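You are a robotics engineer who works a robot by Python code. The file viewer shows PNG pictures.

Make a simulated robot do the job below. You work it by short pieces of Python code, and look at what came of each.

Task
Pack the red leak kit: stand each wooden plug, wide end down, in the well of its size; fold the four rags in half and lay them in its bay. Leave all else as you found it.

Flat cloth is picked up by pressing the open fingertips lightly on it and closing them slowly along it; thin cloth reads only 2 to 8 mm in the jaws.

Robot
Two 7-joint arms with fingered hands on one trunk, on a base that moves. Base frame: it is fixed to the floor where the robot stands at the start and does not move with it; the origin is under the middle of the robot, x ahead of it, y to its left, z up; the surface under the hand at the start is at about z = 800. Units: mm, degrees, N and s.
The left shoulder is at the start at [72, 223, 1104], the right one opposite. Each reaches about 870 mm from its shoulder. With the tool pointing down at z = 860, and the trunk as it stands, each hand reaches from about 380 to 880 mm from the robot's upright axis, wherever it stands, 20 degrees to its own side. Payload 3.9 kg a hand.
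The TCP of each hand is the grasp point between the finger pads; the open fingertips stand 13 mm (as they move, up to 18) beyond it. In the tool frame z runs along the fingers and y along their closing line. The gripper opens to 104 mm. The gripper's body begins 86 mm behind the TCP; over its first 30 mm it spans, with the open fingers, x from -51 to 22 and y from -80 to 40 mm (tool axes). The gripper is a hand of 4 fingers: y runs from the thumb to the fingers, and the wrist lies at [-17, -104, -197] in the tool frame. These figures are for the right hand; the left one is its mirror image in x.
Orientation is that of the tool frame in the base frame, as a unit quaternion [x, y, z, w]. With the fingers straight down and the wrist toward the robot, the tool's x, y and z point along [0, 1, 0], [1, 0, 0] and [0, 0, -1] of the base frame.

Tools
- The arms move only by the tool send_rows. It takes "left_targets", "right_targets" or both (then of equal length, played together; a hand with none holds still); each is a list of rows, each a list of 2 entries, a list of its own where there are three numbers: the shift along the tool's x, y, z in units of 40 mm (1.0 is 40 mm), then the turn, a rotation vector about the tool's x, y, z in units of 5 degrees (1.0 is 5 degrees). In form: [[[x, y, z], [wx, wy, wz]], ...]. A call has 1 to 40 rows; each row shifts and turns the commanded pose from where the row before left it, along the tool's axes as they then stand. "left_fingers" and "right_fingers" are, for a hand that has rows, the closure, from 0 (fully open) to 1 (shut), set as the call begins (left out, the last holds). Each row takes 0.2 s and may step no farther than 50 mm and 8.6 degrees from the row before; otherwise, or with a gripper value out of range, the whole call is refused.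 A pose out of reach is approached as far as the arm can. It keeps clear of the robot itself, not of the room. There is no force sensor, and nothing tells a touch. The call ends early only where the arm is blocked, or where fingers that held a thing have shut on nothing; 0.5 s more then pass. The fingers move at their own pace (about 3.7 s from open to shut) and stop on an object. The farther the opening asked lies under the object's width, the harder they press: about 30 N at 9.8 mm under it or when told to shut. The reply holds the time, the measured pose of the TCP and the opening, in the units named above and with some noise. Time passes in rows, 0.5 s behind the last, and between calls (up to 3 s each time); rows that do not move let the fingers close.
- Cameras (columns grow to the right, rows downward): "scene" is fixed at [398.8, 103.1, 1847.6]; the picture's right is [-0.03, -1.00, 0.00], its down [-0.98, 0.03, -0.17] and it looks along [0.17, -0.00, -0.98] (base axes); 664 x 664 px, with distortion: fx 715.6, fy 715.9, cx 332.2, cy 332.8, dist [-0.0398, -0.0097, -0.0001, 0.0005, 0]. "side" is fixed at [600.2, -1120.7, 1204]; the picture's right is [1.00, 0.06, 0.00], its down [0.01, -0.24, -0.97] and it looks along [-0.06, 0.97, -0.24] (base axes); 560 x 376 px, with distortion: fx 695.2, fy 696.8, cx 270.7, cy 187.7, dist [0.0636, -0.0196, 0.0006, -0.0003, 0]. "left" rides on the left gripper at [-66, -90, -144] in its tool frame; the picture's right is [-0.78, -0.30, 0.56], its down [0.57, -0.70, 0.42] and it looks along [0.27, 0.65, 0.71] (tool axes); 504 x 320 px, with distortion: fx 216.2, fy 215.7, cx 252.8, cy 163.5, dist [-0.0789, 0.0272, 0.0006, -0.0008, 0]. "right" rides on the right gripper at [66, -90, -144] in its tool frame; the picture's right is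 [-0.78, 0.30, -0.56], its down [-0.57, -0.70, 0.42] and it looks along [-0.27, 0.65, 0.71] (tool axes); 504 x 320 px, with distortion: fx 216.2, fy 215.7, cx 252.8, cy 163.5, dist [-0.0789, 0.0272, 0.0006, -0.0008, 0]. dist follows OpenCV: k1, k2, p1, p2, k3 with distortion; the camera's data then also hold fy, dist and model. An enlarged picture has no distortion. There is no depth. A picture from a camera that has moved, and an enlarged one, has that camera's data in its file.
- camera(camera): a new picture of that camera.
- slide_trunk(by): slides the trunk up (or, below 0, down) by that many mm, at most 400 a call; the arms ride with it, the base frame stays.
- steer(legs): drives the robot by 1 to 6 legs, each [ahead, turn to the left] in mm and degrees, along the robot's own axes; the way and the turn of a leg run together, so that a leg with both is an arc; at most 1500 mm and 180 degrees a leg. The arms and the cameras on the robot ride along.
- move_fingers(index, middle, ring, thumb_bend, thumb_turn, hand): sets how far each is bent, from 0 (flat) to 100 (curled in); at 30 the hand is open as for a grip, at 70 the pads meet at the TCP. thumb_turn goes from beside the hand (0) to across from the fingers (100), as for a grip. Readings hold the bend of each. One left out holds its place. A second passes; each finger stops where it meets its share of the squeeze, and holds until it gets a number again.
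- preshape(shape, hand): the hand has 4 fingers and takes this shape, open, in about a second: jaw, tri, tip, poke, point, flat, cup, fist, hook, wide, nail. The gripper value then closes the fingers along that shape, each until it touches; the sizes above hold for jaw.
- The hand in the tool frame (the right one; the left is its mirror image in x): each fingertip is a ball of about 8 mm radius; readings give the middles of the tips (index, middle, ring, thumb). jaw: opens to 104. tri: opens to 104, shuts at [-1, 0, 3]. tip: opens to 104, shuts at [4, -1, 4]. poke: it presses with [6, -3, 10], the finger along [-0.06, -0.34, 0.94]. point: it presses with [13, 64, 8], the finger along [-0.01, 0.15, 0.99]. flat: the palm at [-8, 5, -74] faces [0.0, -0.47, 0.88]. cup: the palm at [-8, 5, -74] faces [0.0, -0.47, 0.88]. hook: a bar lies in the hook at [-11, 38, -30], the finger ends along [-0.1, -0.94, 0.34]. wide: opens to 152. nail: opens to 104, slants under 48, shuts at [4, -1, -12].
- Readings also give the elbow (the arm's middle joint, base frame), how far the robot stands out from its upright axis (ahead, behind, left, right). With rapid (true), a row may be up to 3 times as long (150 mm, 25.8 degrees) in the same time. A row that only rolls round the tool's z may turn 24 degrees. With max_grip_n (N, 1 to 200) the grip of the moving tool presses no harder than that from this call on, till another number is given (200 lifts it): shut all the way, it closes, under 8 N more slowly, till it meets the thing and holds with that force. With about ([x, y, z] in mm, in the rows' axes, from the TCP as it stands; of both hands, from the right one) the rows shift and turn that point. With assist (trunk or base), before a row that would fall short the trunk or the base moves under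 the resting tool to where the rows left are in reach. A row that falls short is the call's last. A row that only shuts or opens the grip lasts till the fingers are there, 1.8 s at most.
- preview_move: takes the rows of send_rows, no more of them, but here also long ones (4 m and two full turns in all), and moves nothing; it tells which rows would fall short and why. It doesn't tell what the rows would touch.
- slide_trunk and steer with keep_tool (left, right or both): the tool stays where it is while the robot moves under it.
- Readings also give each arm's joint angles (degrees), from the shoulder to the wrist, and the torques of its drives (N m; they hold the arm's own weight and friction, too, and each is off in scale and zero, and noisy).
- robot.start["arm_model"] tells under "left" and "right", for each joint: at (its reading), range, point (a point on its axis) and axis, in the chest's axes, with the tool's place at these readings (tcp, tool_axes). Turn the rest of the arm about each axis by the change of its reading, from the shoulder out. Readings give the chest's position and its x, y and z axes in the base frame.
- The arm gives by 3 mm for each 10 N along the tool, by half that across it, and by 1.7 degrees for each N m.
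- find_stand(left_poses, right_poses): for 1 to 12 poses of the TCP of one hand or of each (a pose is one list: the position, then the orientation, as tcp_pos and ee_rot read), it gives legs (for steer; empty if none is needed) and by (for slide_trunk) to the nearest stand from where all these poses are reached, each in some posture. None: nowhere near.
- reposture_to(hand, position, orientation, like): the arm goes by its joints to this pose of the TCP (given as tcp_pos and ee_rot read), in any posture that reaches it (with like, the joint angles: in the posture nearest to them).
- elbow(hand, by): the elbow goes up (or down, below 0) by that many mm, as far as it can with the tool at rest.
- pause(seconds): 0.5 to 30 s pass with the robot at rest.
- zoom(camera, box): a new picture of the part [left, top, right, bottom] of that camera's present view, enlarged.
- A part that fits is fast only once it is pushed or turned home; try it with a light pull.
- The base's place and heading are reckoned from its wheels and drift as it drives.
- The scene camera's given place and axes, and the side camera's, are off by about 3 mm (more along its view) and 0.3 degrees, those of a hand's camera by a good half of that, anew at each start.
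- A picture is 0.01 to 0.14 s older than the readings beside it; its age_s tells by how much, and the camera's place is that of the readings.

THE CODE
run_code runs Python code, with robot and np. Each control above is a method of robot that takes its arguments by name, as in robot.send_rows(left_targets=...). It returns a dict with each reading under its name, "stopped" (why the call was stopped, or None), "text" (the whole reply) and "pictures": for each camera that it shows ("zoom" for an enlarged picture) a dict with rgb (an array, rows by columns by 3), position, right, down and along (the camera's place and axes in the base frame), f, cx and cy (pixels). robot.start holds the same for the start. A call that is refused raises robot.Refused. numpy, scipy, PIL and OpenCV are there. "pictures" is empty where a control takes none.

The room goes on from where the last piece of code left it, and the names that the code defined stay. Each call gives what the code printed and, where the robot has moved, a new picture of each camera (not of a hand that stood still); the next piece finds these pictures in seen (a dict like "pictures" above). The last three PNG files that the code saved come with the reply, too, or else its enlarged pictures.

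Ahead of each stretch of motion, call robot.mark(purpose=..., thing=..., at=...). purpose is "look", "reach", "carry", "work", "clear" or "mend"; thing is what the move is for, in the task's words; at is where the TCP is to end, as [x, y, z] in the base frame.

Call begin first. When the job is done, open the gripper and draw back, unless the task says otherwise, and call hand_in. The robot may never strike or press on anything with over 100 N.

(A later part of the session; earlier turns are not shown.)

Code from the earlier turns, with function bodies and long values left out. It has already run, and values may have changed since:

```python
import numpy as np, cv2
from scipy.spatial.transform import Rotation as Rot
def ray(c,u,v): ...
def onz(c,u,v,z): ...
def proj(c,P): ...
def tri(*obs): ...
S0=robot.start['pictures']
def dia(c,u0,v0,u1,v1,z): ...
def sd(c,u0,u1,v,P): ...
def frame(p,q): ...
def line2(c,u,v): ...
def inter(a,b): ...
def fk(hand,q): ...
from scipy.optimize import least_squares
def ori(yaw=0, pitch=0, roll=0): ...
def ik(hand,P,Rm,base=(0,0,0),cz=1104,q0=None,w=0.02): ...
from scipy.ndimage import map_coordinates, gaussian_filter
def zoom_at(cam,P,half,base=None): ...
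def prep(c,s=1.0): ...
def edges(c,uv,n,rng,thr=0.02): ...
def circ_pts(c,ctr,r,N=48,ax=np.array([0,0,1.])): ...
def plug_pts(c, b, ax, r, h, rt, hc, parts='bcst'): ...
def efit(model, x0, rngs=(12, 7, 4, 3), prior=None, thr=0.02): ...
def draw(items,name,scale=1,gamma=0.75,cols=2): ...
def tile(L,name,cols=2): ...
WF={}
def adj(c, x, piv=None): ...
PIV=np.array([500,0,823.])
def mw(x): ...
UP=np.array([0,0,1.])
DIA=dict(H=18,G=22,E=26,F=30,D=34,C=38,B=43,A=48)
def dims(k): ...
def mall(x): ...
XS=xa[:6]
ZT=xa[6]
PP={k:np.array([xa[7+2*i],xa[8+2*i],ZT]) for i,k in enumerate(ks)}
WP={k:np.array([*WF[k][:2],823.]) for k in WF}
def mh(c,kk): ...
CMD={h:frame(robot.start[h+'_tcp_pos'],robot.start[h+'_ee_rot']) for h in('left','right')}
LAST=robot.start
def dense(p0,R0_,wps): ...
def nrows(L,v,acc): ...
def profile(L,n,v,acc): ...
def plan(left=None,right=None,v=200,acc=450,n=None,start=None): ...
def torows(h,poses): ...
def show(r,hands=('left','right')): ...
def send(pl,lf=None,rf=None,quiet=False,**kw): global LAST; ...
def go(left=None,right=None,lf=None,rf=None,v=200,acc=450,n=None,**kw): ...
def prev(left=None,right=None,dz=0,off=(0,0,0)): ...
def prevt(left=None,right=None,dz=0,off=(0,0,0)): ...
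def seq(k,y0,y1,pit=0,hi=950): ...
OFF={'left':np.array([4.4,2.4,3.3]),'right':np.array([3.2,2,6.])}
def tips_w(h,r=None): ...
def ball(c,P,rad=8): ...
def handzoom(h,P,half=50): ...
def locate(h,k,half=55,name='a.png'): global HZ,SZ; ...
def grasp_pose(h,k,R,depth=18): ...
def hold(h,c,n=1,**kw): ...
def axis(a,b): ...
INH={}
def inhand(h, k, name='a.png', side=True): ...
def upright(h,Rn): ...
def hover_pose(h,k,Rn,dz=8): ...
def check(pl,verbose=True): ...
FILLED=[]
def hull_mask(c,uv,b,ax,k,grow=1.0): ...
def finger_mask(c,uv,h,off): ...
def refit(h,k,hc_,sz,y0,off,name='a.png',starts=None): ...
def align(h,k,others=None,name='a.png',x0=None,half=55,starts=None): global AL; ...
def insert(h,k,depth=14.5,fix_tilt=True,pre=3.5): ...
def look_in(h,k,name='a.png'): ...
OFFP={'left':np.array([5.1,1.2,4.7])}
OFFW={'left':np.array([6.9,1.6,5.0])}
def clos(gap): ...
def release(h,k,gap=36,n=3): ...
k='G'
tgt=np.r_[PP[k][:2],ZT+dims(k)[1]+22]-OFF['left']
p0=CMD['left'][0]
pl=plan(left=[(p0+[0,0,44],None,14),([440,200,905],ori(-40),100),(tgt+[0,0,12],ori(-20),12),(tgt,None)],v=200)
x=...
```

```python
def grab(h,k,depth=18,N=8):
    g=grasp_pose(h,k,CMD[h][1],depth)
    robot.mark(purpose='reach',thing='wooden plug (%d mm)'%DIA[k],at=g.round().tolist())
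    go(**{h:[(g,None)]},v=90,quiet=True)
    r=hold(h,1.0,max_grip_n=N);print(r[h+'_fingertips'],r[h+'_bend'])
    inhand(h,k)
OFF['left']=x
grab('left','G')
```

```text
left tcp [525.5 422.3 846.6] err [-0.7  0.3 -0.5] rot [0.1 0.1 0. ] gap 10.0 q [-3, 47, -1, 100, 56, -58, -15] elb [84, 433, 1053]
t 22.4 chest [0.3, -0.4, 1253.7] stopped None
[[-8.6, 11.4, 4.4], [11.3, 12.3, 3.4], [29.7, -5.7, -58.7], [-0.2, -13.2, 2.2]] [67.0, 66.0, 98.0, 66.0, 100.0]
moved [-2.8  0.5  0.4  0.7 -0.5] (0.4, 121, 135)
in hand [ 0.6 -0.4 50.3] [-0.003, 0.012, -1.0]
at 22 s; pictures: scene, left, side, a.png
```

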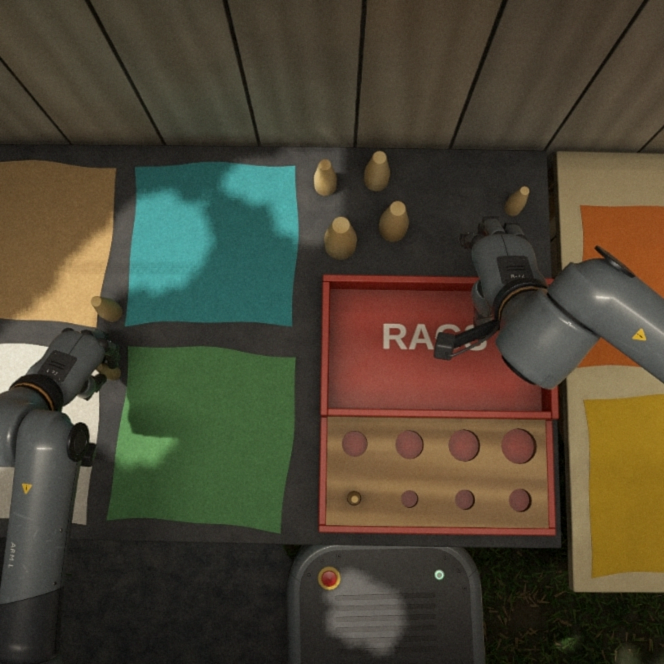

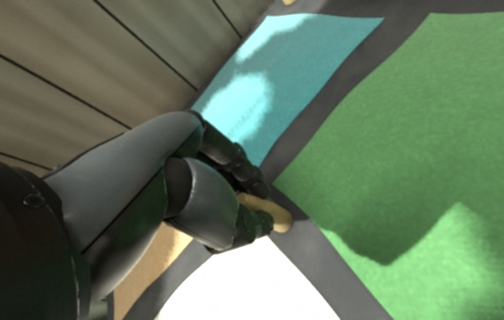

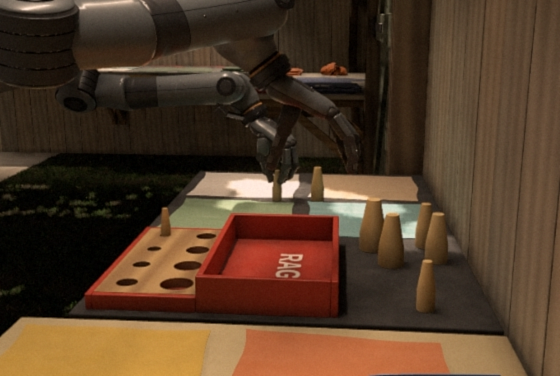

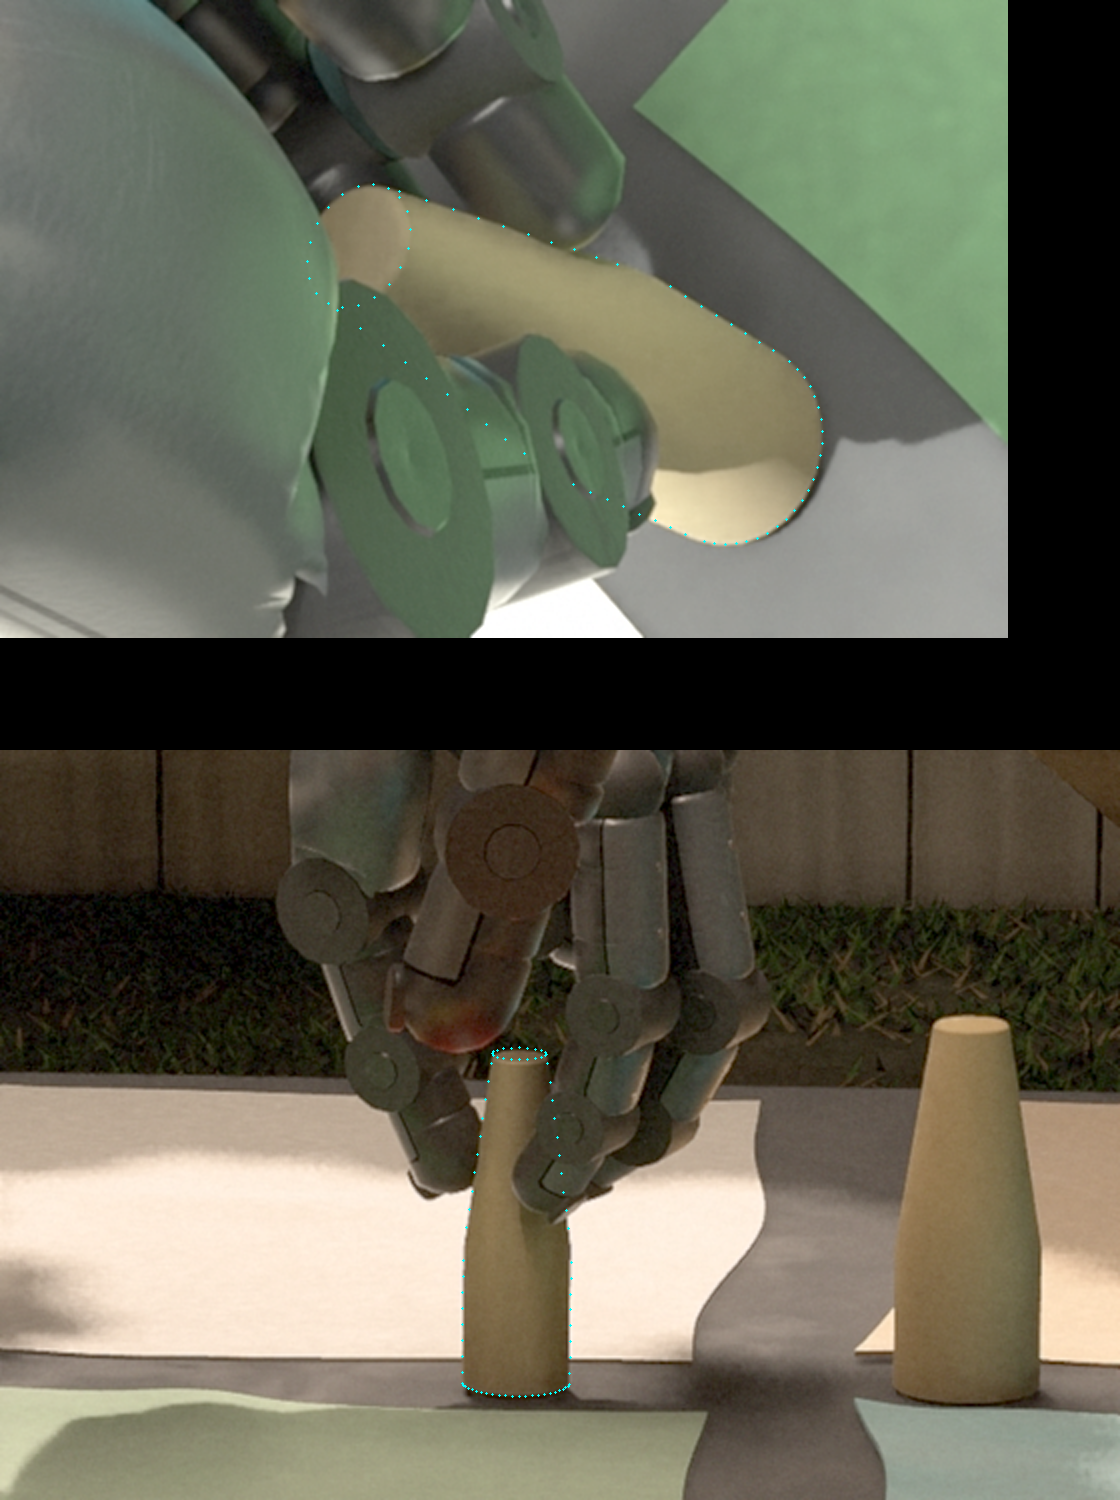

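```python
OFFP['left']=OFF['left'].copy();OFF['left']=OFFW['left'].copy()
p0=CMD['left'][0]
p,R=hover_pose('left','G',ori(-55))
pl=plan(left=[(p0+[0,0,50],None,30),([410,170,902],ori(-45),80),([392,20,898],R,40),(p+[4,2,12],R,10),(p,R)],v=200)
if check(pl):
    robot.mark(purpose='carry',thing='wooden plug (22 mm)',at=p.round().tolist())
    r=send(pl);print(r['left_fingertips'])
    al=align('left','G')
```

```text
left tcp [333.3  -5.4 877. ] err [-0.  -0.2  0.7] rot [-0.2  0.1  0.2] gap 10.3 q [-5, 30, -53, 136, 12, -70, 6] elb [62, 348, 992]
t 26.2 chest [0.6, -0.5, 1253.8] stopped None
[[-8.6, 11.4, 4.4], [11.3, 12.3, 3.4], [30.2, -4.1, -63.1], [-0.6, -12.8, 3.4]]
cam off [7.83, 0.59, 3.05, -0.01, -0.62, 0.39] (0.35, 240, 243) | plug fit (0.26, 75, 78) shift from expected [-1.1  0.1  1.5  1.3 -5.6]
foot - well [-0.33, -1.27, 8.25] tilt [ 1.4 -5.3]
at 26 s; pictures: scene, left, side, a.png
```

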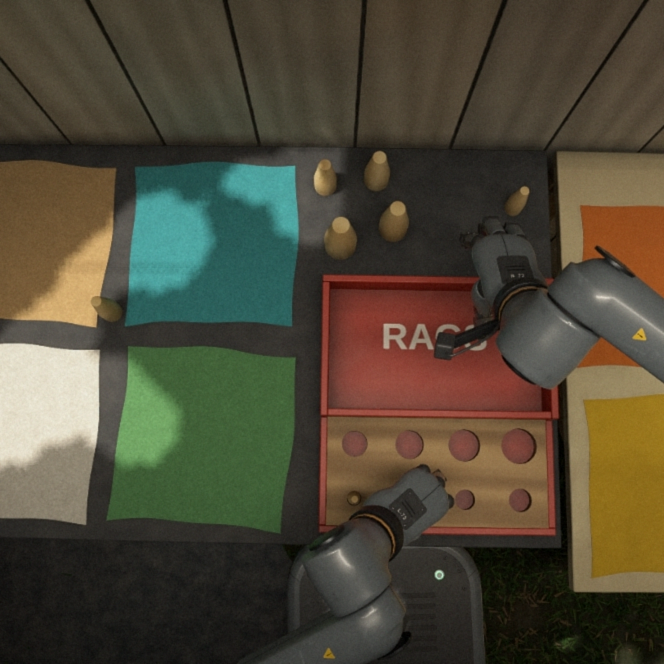

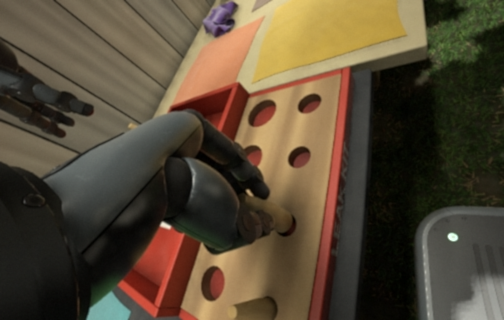

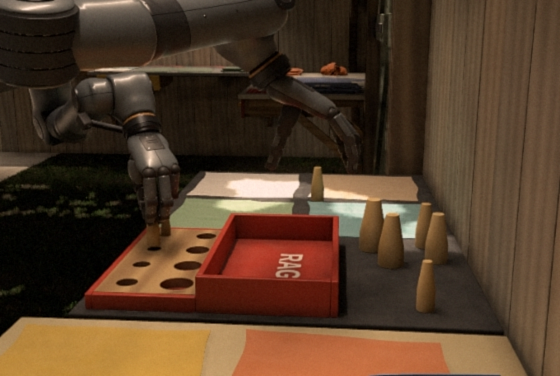

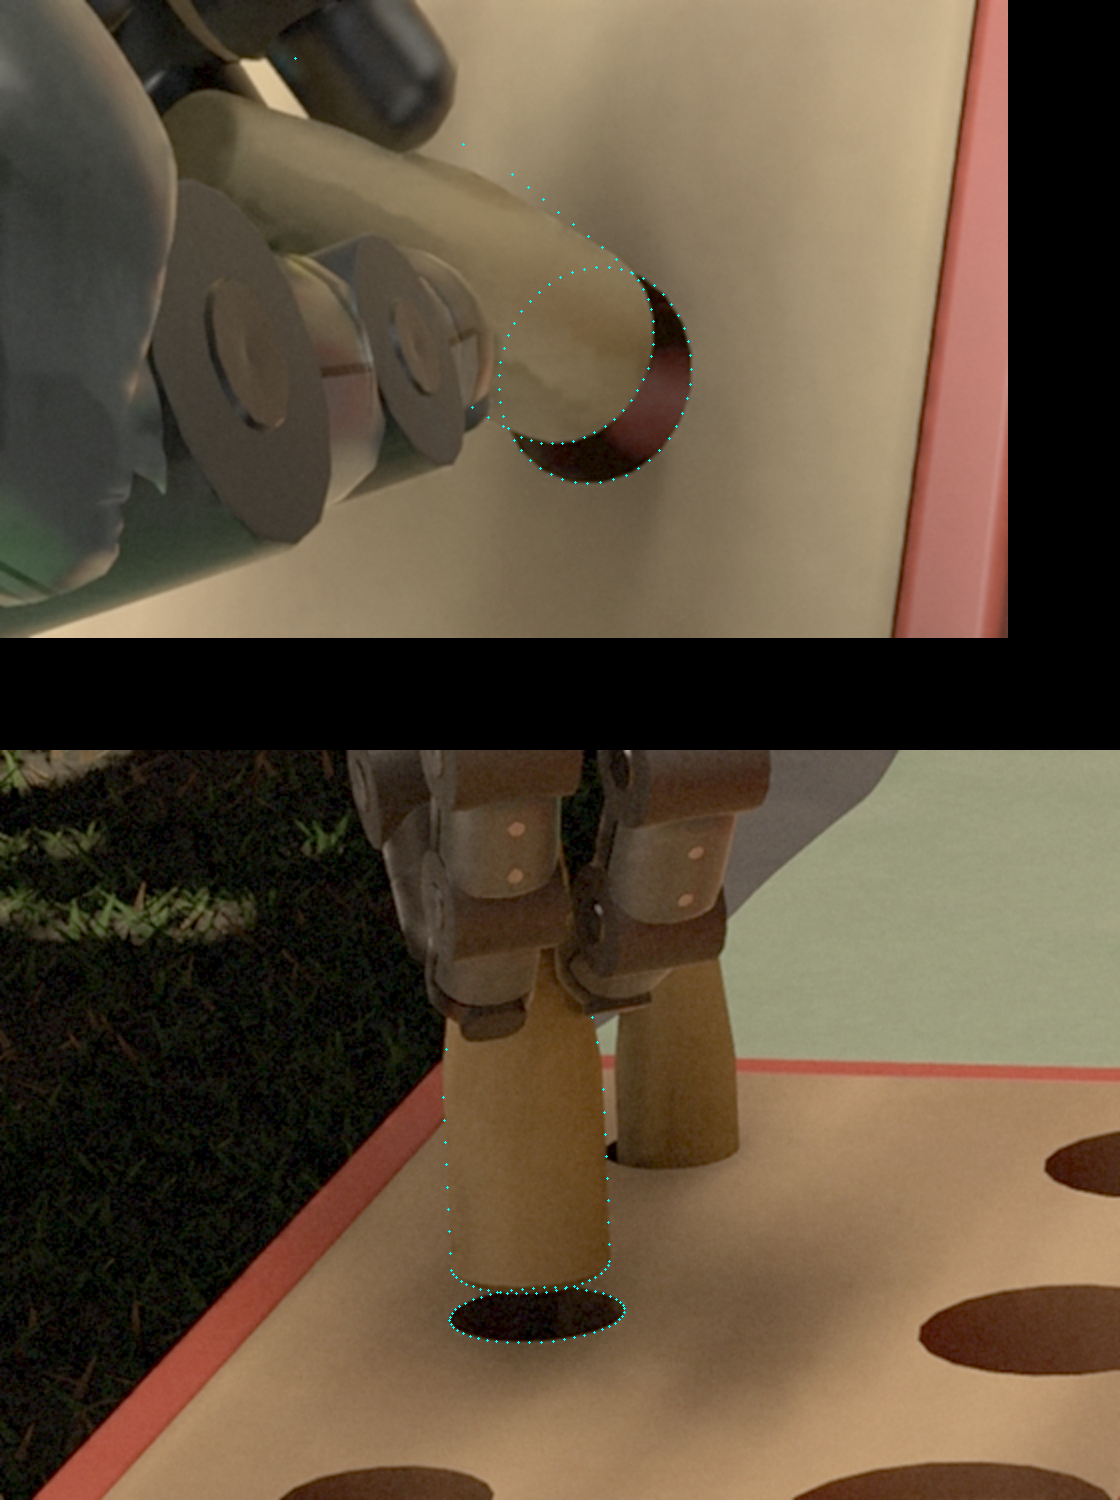

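```python
def woodok(c,e,n,ctr,d=3.5):
    s=np.sign(((ctr-e)*n).sum(1));q=e+n*(s*d)[:,None];L=prep(c)
    V=np.exp(np.stack([map_coordinates(L[...,i],[q[:,1],q[:,0]],order=1,mode='nearest') for i in range(3)],-1))-12
    return (V[:,0]>V[:,2]*1.25+2)&(V[:,0]>0.97*V[:,1])&(V[:,1]>0.5*V[:,0])&(V[:,0]>22)
def refit(h,k,hc_,sz,y0,off,starts=None,well=True):
    cams=[c for c in(hc_,sz) if c is not None]
    def m(y): return [(c,*plug_pts(c,y[:3],axis(*y[3:]),*dims(k))) for c in cams]
    p,R=frame(LAST[h+'_tcp_pos'],LAST[h+'_ee_rot']);T=p+off+np.array(LAST[h+'_fingertips'])@R.T
    vis=[]
    for c,uv,n in m(y0):
        if c is sz: vis.append(finger_mask(c,uv,h,off))
        else:
            ok=np.ones(len(uv),bool);Tt=np.array(LAST[h+'_fingertips'][3])
            for d,rad in(((0,0,0),9.5),((0,-8,-10),11),((0,-14,-20),12),((0,-18,-35),12),((0,-20,-55),14)):
                H=ball(c,p+off+R@(Tt+d),rad)[0].astype(np.float32);ok&=np.array([cv2.pointPolygonTest(H,(float(u),float(v)),False)<0 for u,v in uv])
            vis.append(ok)
    rim=[circ_pts(c,WP[k],WF[k][2],240)[0] for c in cams]
    best=None
    for d in (starts or [(0,0,0),(0,0,2.5),(-1.5,0,2),(1.5,0,2),(0,2,2),(0,-2,2),(0,0,-1.5)]):
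        y=y0+np.r_[d,0,0]
        for rg in(11,7,4,3):
            obs=[]
            for (c,uv,n),vi,rm in zip(m(y),vis,rim):
                e,ok=edges(c,uv,n,rg,0.012);ctr=proj(c,y[:3]+axis(*y[3:])*25)[0]
                ok&=vi&woodok(c,e,n,ctr)
                if well and c is sz: ok&=np.linalg.norm(e[:,None]-rm[None],axis=2).min(1)>1.6
                obs.append((e,ok,n))
            f=lambda z:np.concatenate([((uv-e)*n0).sum(1)[ok] for (c,uv,n),(e,ok,n0) in zip(m(z),obs)]+[(z-y0)*[.2,.2,.2,.5,.5]])
            y=least_squares(f,y,loss='cauchy',f_scale=max(.7,rg/4),max_nfev=25).x
        r=f(y);q=(round(float(np.median(np.abs(r))),2),int((np.abs(r)<1.2).sum()),len(r))
        sc=q[1]-3*q[0]
        if best is None or sc>best[0]: best=(sc,y,q)
    return best[1],best[2],m
al=align('left','G')
```

```text
cam off [7.83, 0.59, 3.05, -0.01, -0.62, 0.39] (0.36, 240, 243) | plug fit (0.3, 97, 102) shift from expected [-1.  -0.3  1.6 -0.3  0.4]
foot - well [-0.19, -1.69, 8.36] tilt [-0.2  0.6]
at 26 s; pictures: a.png
```

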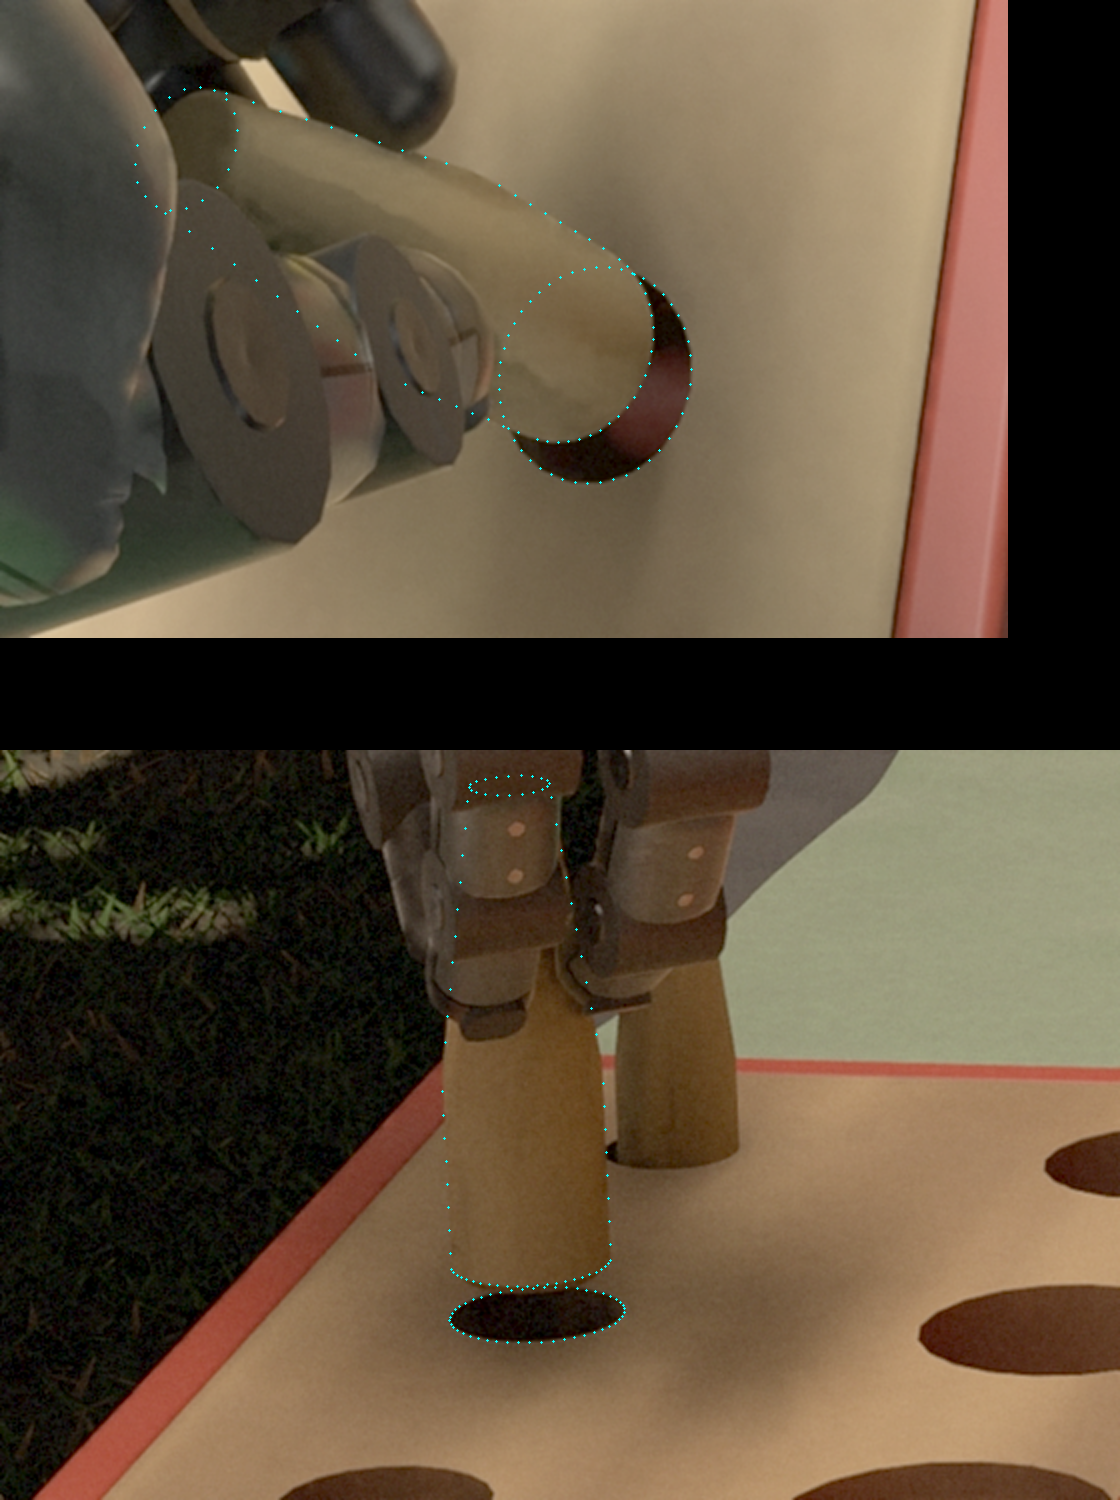

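```python
insert('left','G',depth=15);look_in('left','G')
```

```text
left tcp [333.   -3.5 854.1] err [-0.5  0.   1.1] rot [-0.4  0.2  0. ] gap 10.4 q [-6, 31, -53, 133, 11, -66, 5] elb [56, 350, 993]
t 27.9 chest [0.2, -0.5, 1253.9] stopped None
[[-8.6, 11.4, 4.4], [11.3, 12.3, 3.4], [30.2, -4.1, -63.1], [-0.8, -13.8, 2.6]]
at 28 s; pictures: scene, left, side, a.png
```

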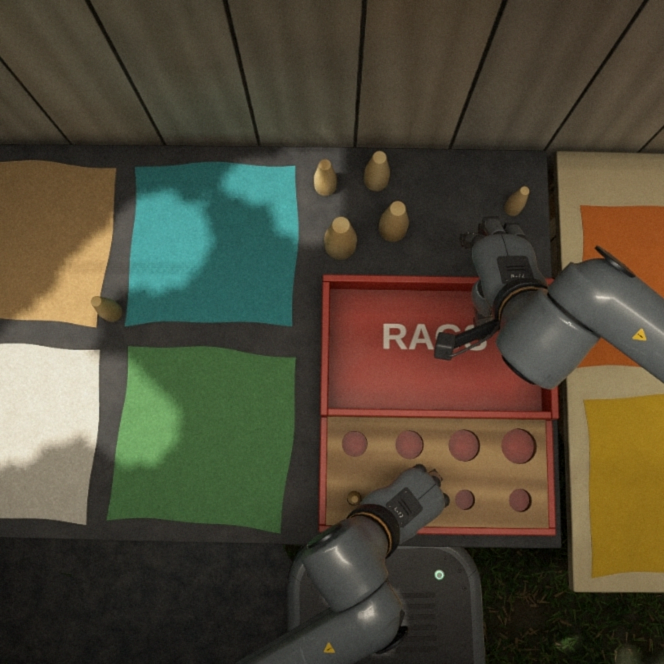

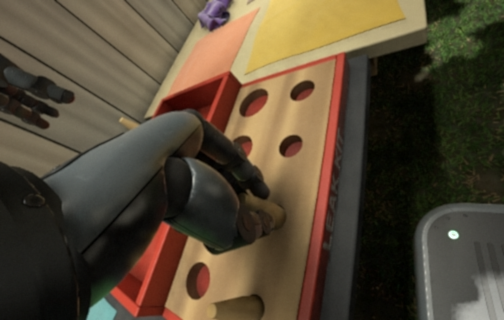

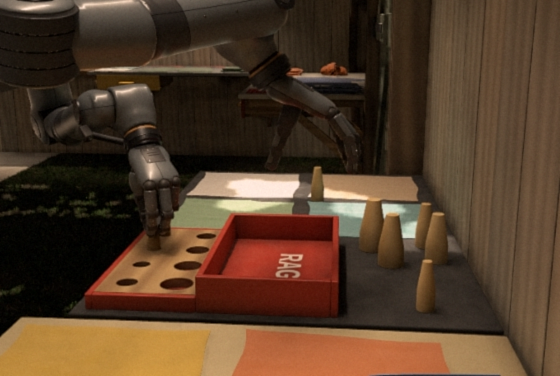

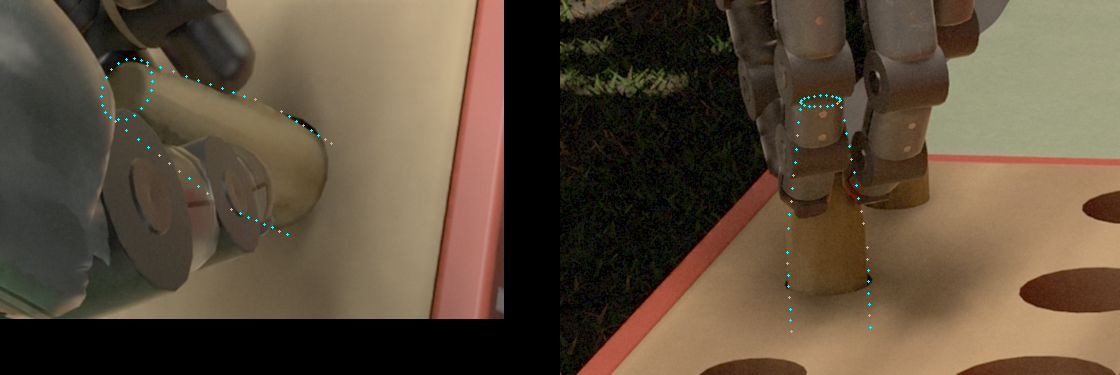

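```python
OFF['left']=OFFP['left']+[0.5,0,0]
k='F';tgt=np.r_[PP[k][:2],ZT+dims(k)[1]+22]-OFF['left']
p0=CMD['left'][0]
pl=plan(left=[(p0+[0,0,48],None,14),([430,130,910],ori(-45),80),(tgt+[0,0,12],ori(-20),12),(tgt,None)],v=220)
if check(pl):
    release('left','G',42)
    robot.mark(purpose='reach',thing='wooden plug (30 mm)',at=tgt.round().tolist())
    send(pl)
    x=locate('left','F')
```

```text
gap 42.8 29.4
left tcp [616.8 427.5 894.1] err [-0.4  0.5  0.2] rot [-0.1  0.1 -0.2] gap 43.0 q [17, 47, -5, 84, 58, -63, -17] elb [177, 425, 1073]
t 33.0 chest [0.3, -0.4, 1254.1] stopped None
offset [ 6.4 -0.9  4.9] (0.41, 79, 81) plug told [617.7 428.1 795.6]
at 33 s; pictures: scene, left, side, a.png
```

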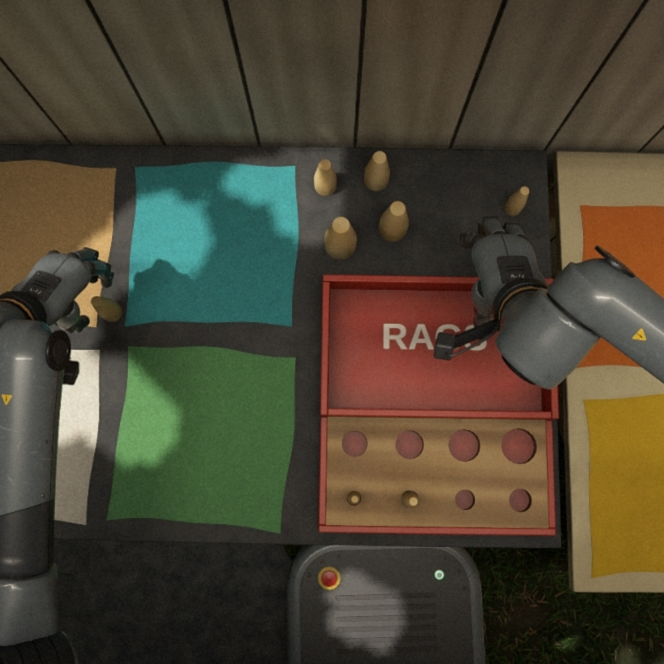

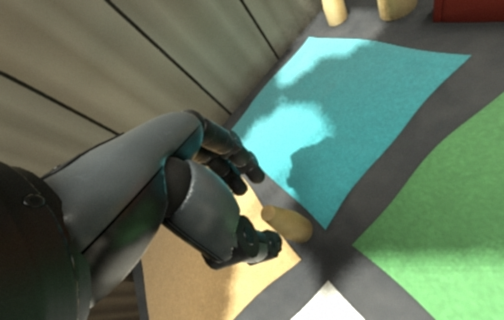

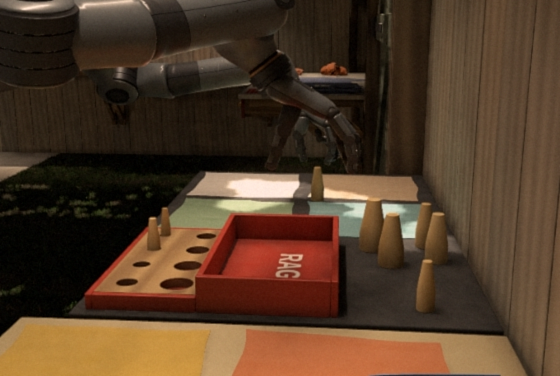

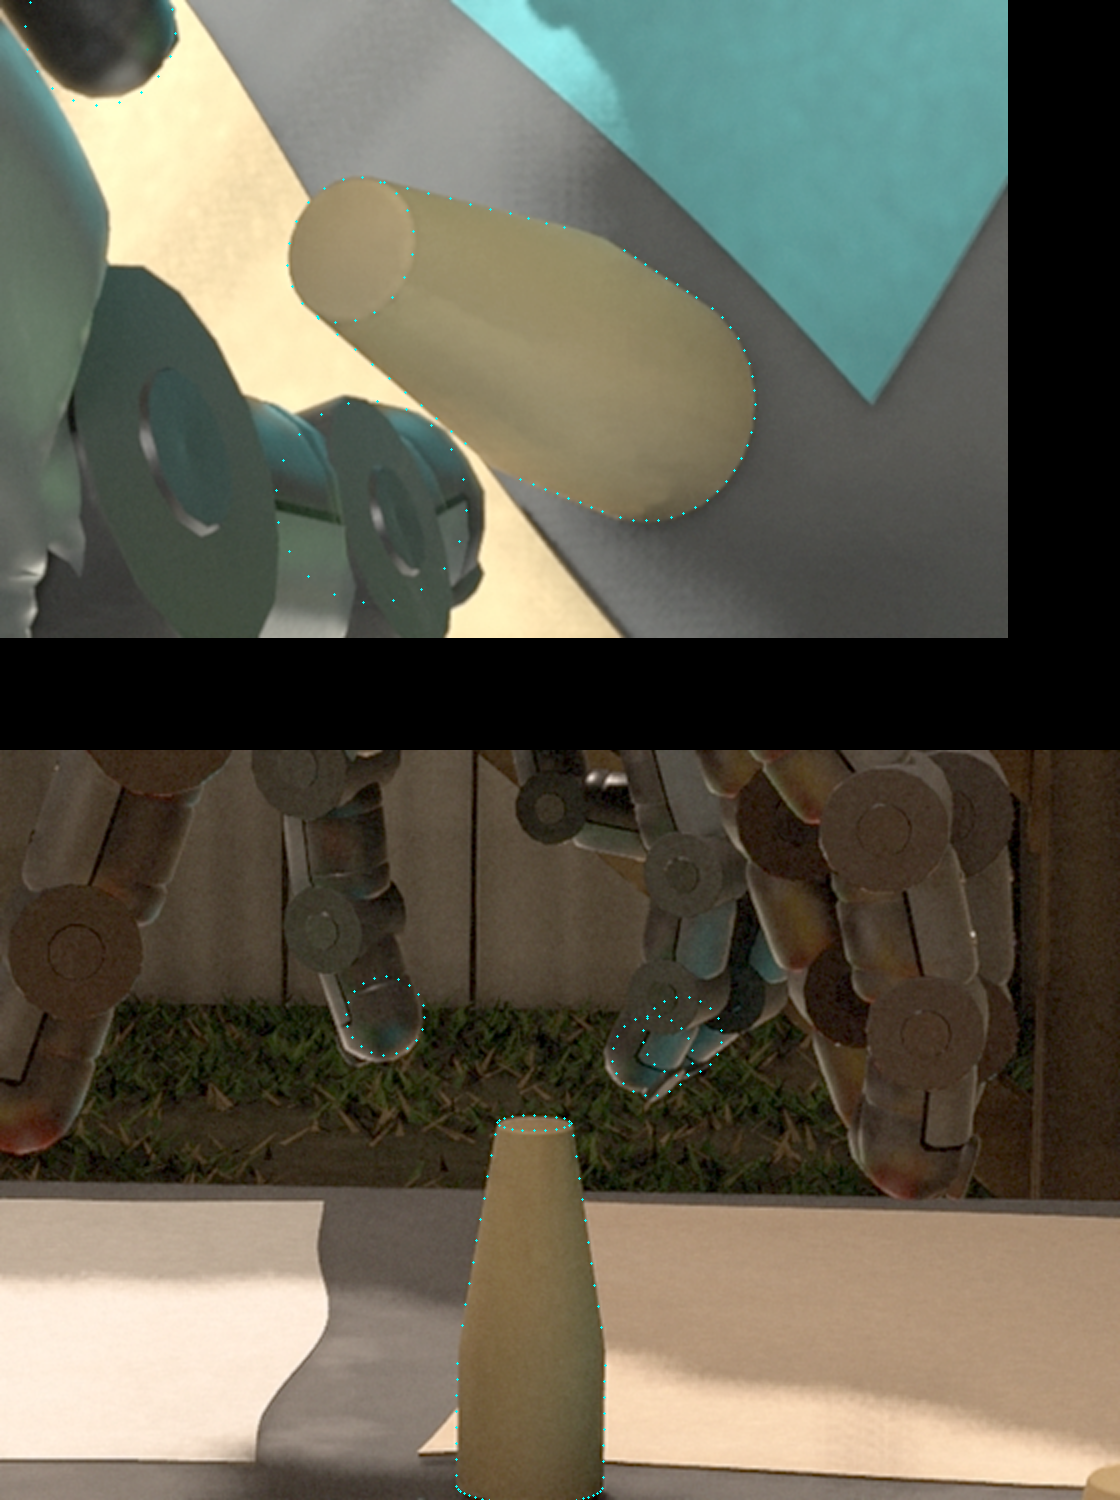

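```python
def grasp_pose(h,k,R,depth=18):
    sx=1.0 if h=='left' else -1.0
    return np.r_[PP[k][:2],ZT+dims(k)[1]-depth-4]-OFF[h]-R@np.array([sx,0.0,4])
OFF['left']=x
grab('left','F')
```

```text
left tcp [616.3 427.4 853.2] err [-1.1  0.2 -0.4] rot [-0.1  0.1  0.2] gap 14.4 q [16, 44, -7, 80, 57, -58, -20] elb [178, 415, 1063]
t 36.1 chest [0.3, -0.4, 1254.1] stopped None
[[-7.9, 13.4, 4.3], [11.9, 14.0, 4.3], [29.4, -7.4, -58.4], [-0.2, -17.8, 3.1]] [66.0, 65.0, 98.0, 63.0, 100.0]
moved [-1.4  1.7  0.4 -1.  -1.2] (0.36, 132, 145)
in hand [ 2.4 -0.8 57.2] [-0.027, -0.011, -1.0]
at 36 s; pictures: scene, left, side, a.png
```

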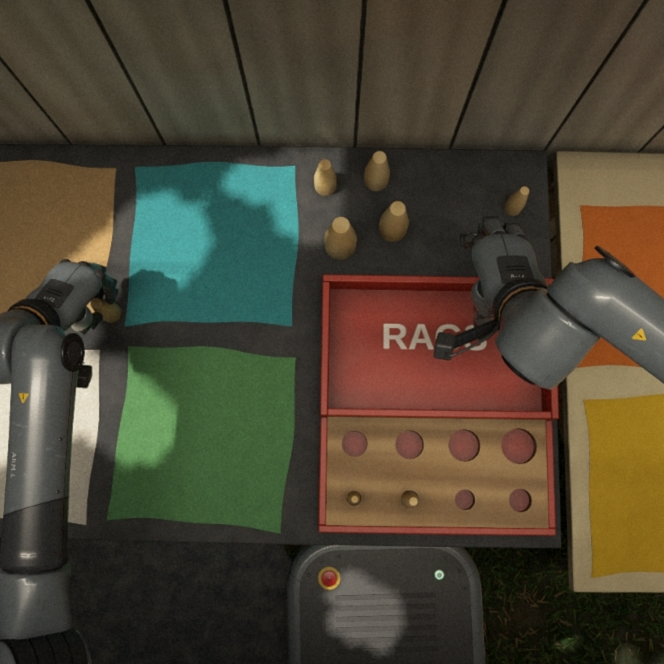

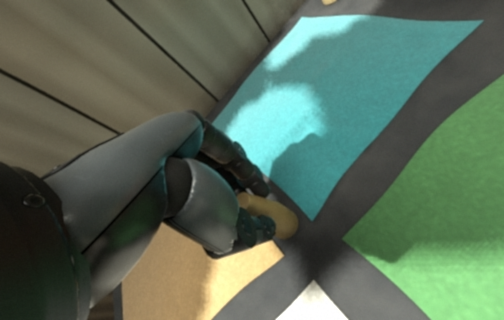

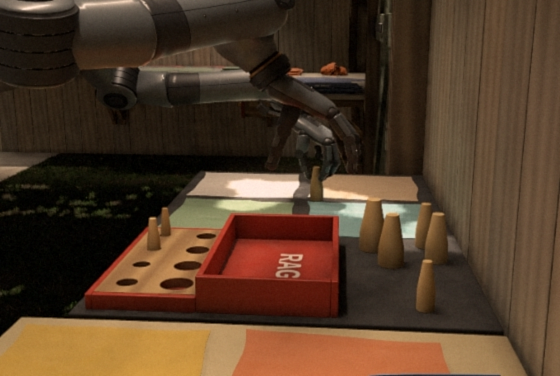

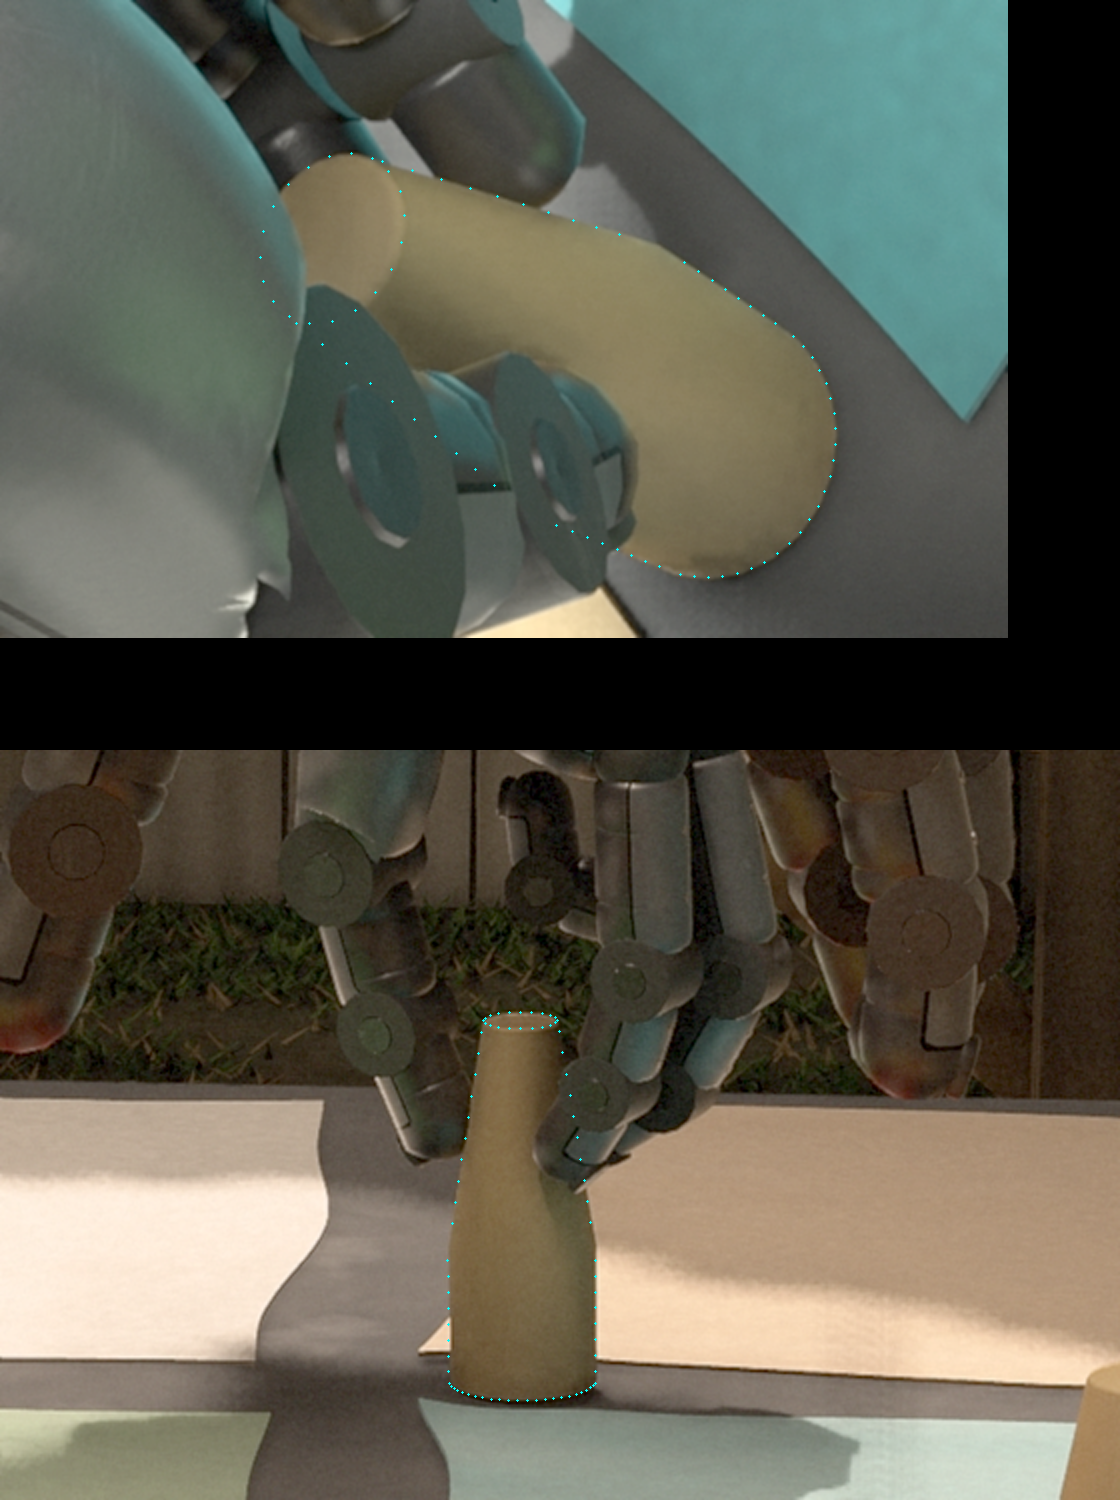

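```python
OFFP['left']=OFF['left'].copy();OFF['left']=OFFW['left']+[0,-1.2,-0.5]
p0=CMD['left'][0]
p,R=hover_pose('left','F',ori(-55))
pl=plan(left=[(p0+[0,0,55],None,35),([402,170,920],ori(-45),80),([388,-90,915],R,50),(p+[3,3,13],R,10),(p,R)],v=210)
if check(pl):
    robot.mark(purpose='carry',thing='wooden plug (30 mm)',at=p.round().tolist())
    r=send(pl);print(r['left_fingertips'])
    al=align('left','F')
```

```text
left tcp [ 326.4 -161.7  885.1] err [-1.  -0.7  1.4] rot [-0.2  0.2 -0.1] gap 14.6 q [19, 13, -71, 116, 7, -75, 28] elb [179, 252, 985]
t 40.7 chest [0.1, -0.5, 1254.1] stopped None
[[-7.9, 13.4, 4.3], [11.9, 14.0, 4.3], [30.3, -4.1, -63.1], [-0.2, -17.8, 3.1]]
cam off [7.49, -1.45, 3.28, 0.05, -0.57, 0.42] (0.31, 92, 94) | plug fit (0.28, 74, 86) shift from expected [-2.1 -0.7  1.5  0.7  0.7]
foot - well [-2.71, -3.43, 9.66] tilt [0.9 0.9]
at 41 s; pictures: scene, left, side, a.png
```

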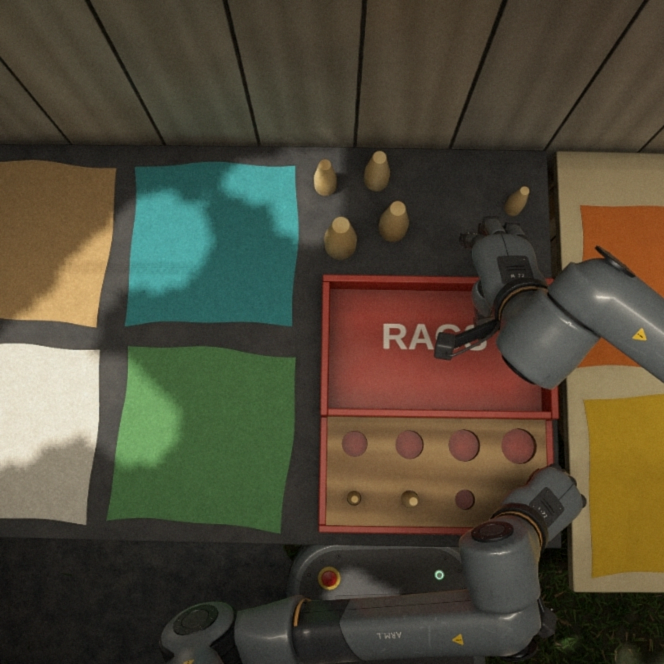

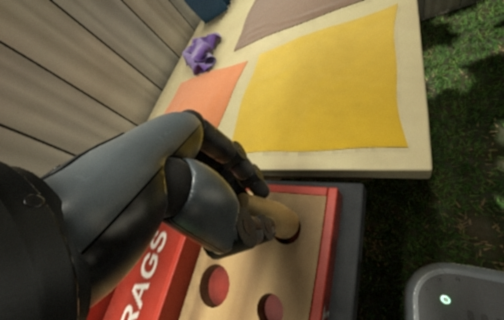

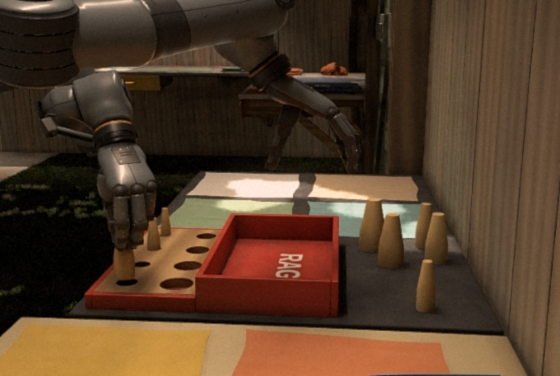

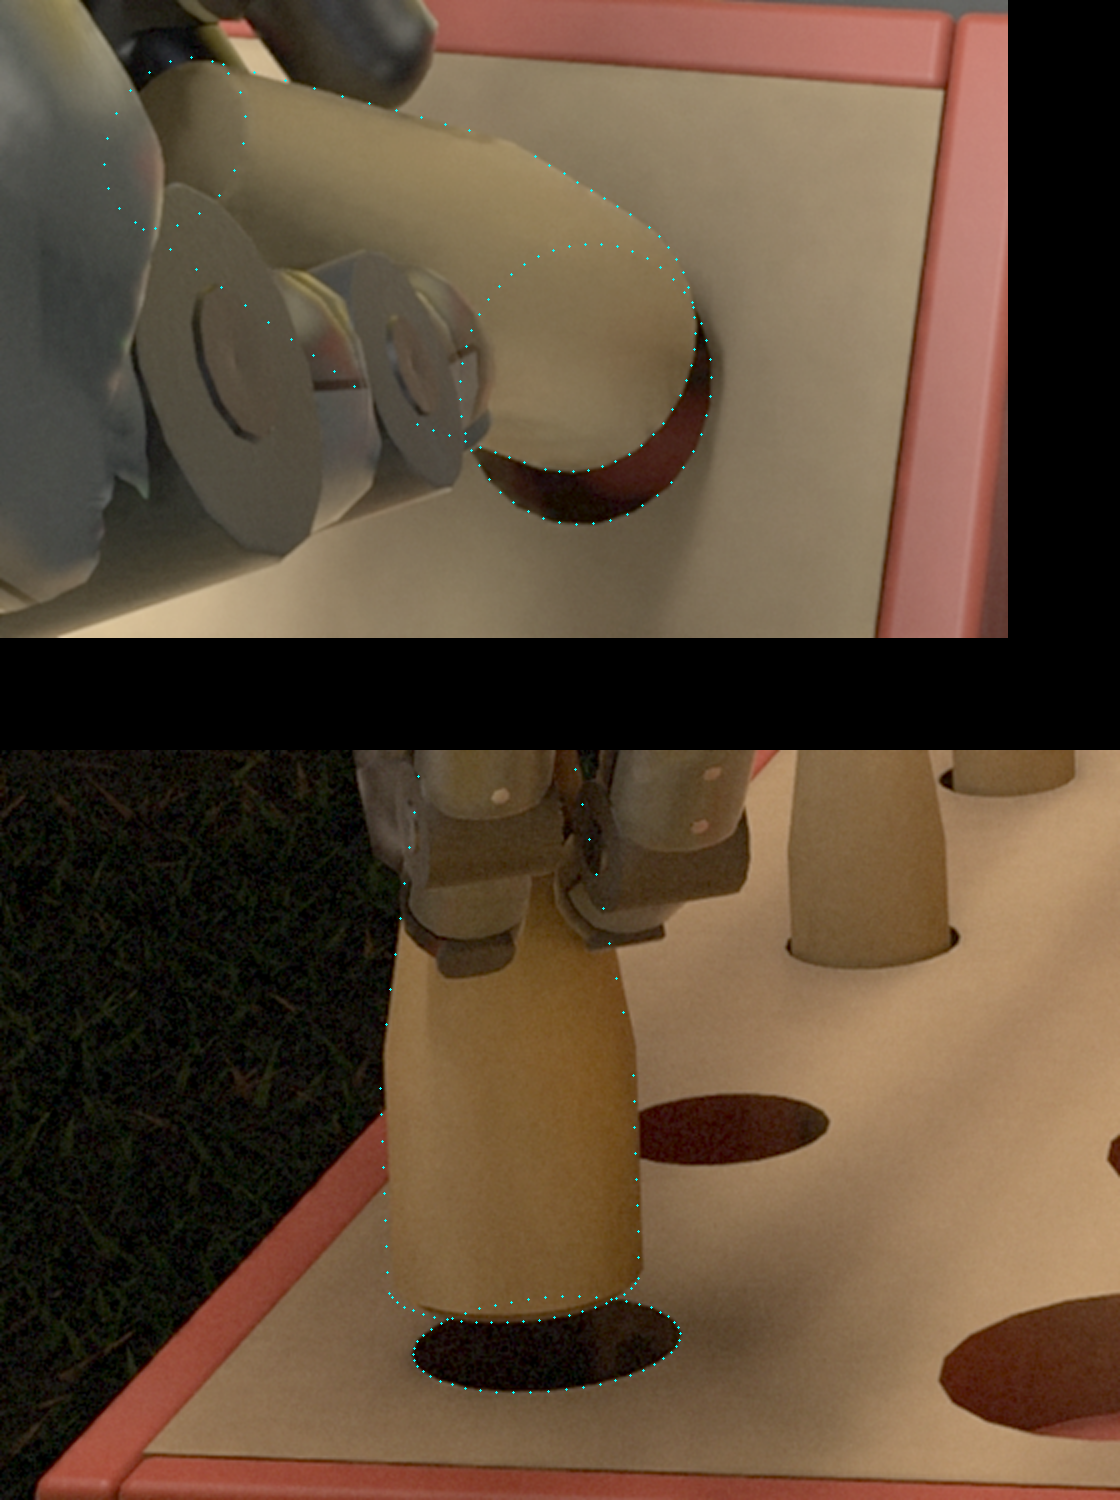

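```python
AL['b']=AL['b']+[0.35,-0.1,0.5]
insert('left','F',depth=15.5,fix_tilt=False);look_in('left','F')
```

```text
left tcp [ 329.6 -158.6  860.7] err [-0.2 -1.1  2.6] rot [-0.4  0.1 -0.2] gap 13.7 q [18, 14, -72, 114, 6, -71, 28] elb [173, 259, 984]
t 42.4 chest [0.1, -0.5, 1254.2] stopped None
[[-7.9, 13.4, 4.3], [11.9, 14.0, 4.3], [30.3, -4.1, -63.1], [1.7, -17.8, 1.8]]
at 42 s; pictures: scene, left, side, a.png
```

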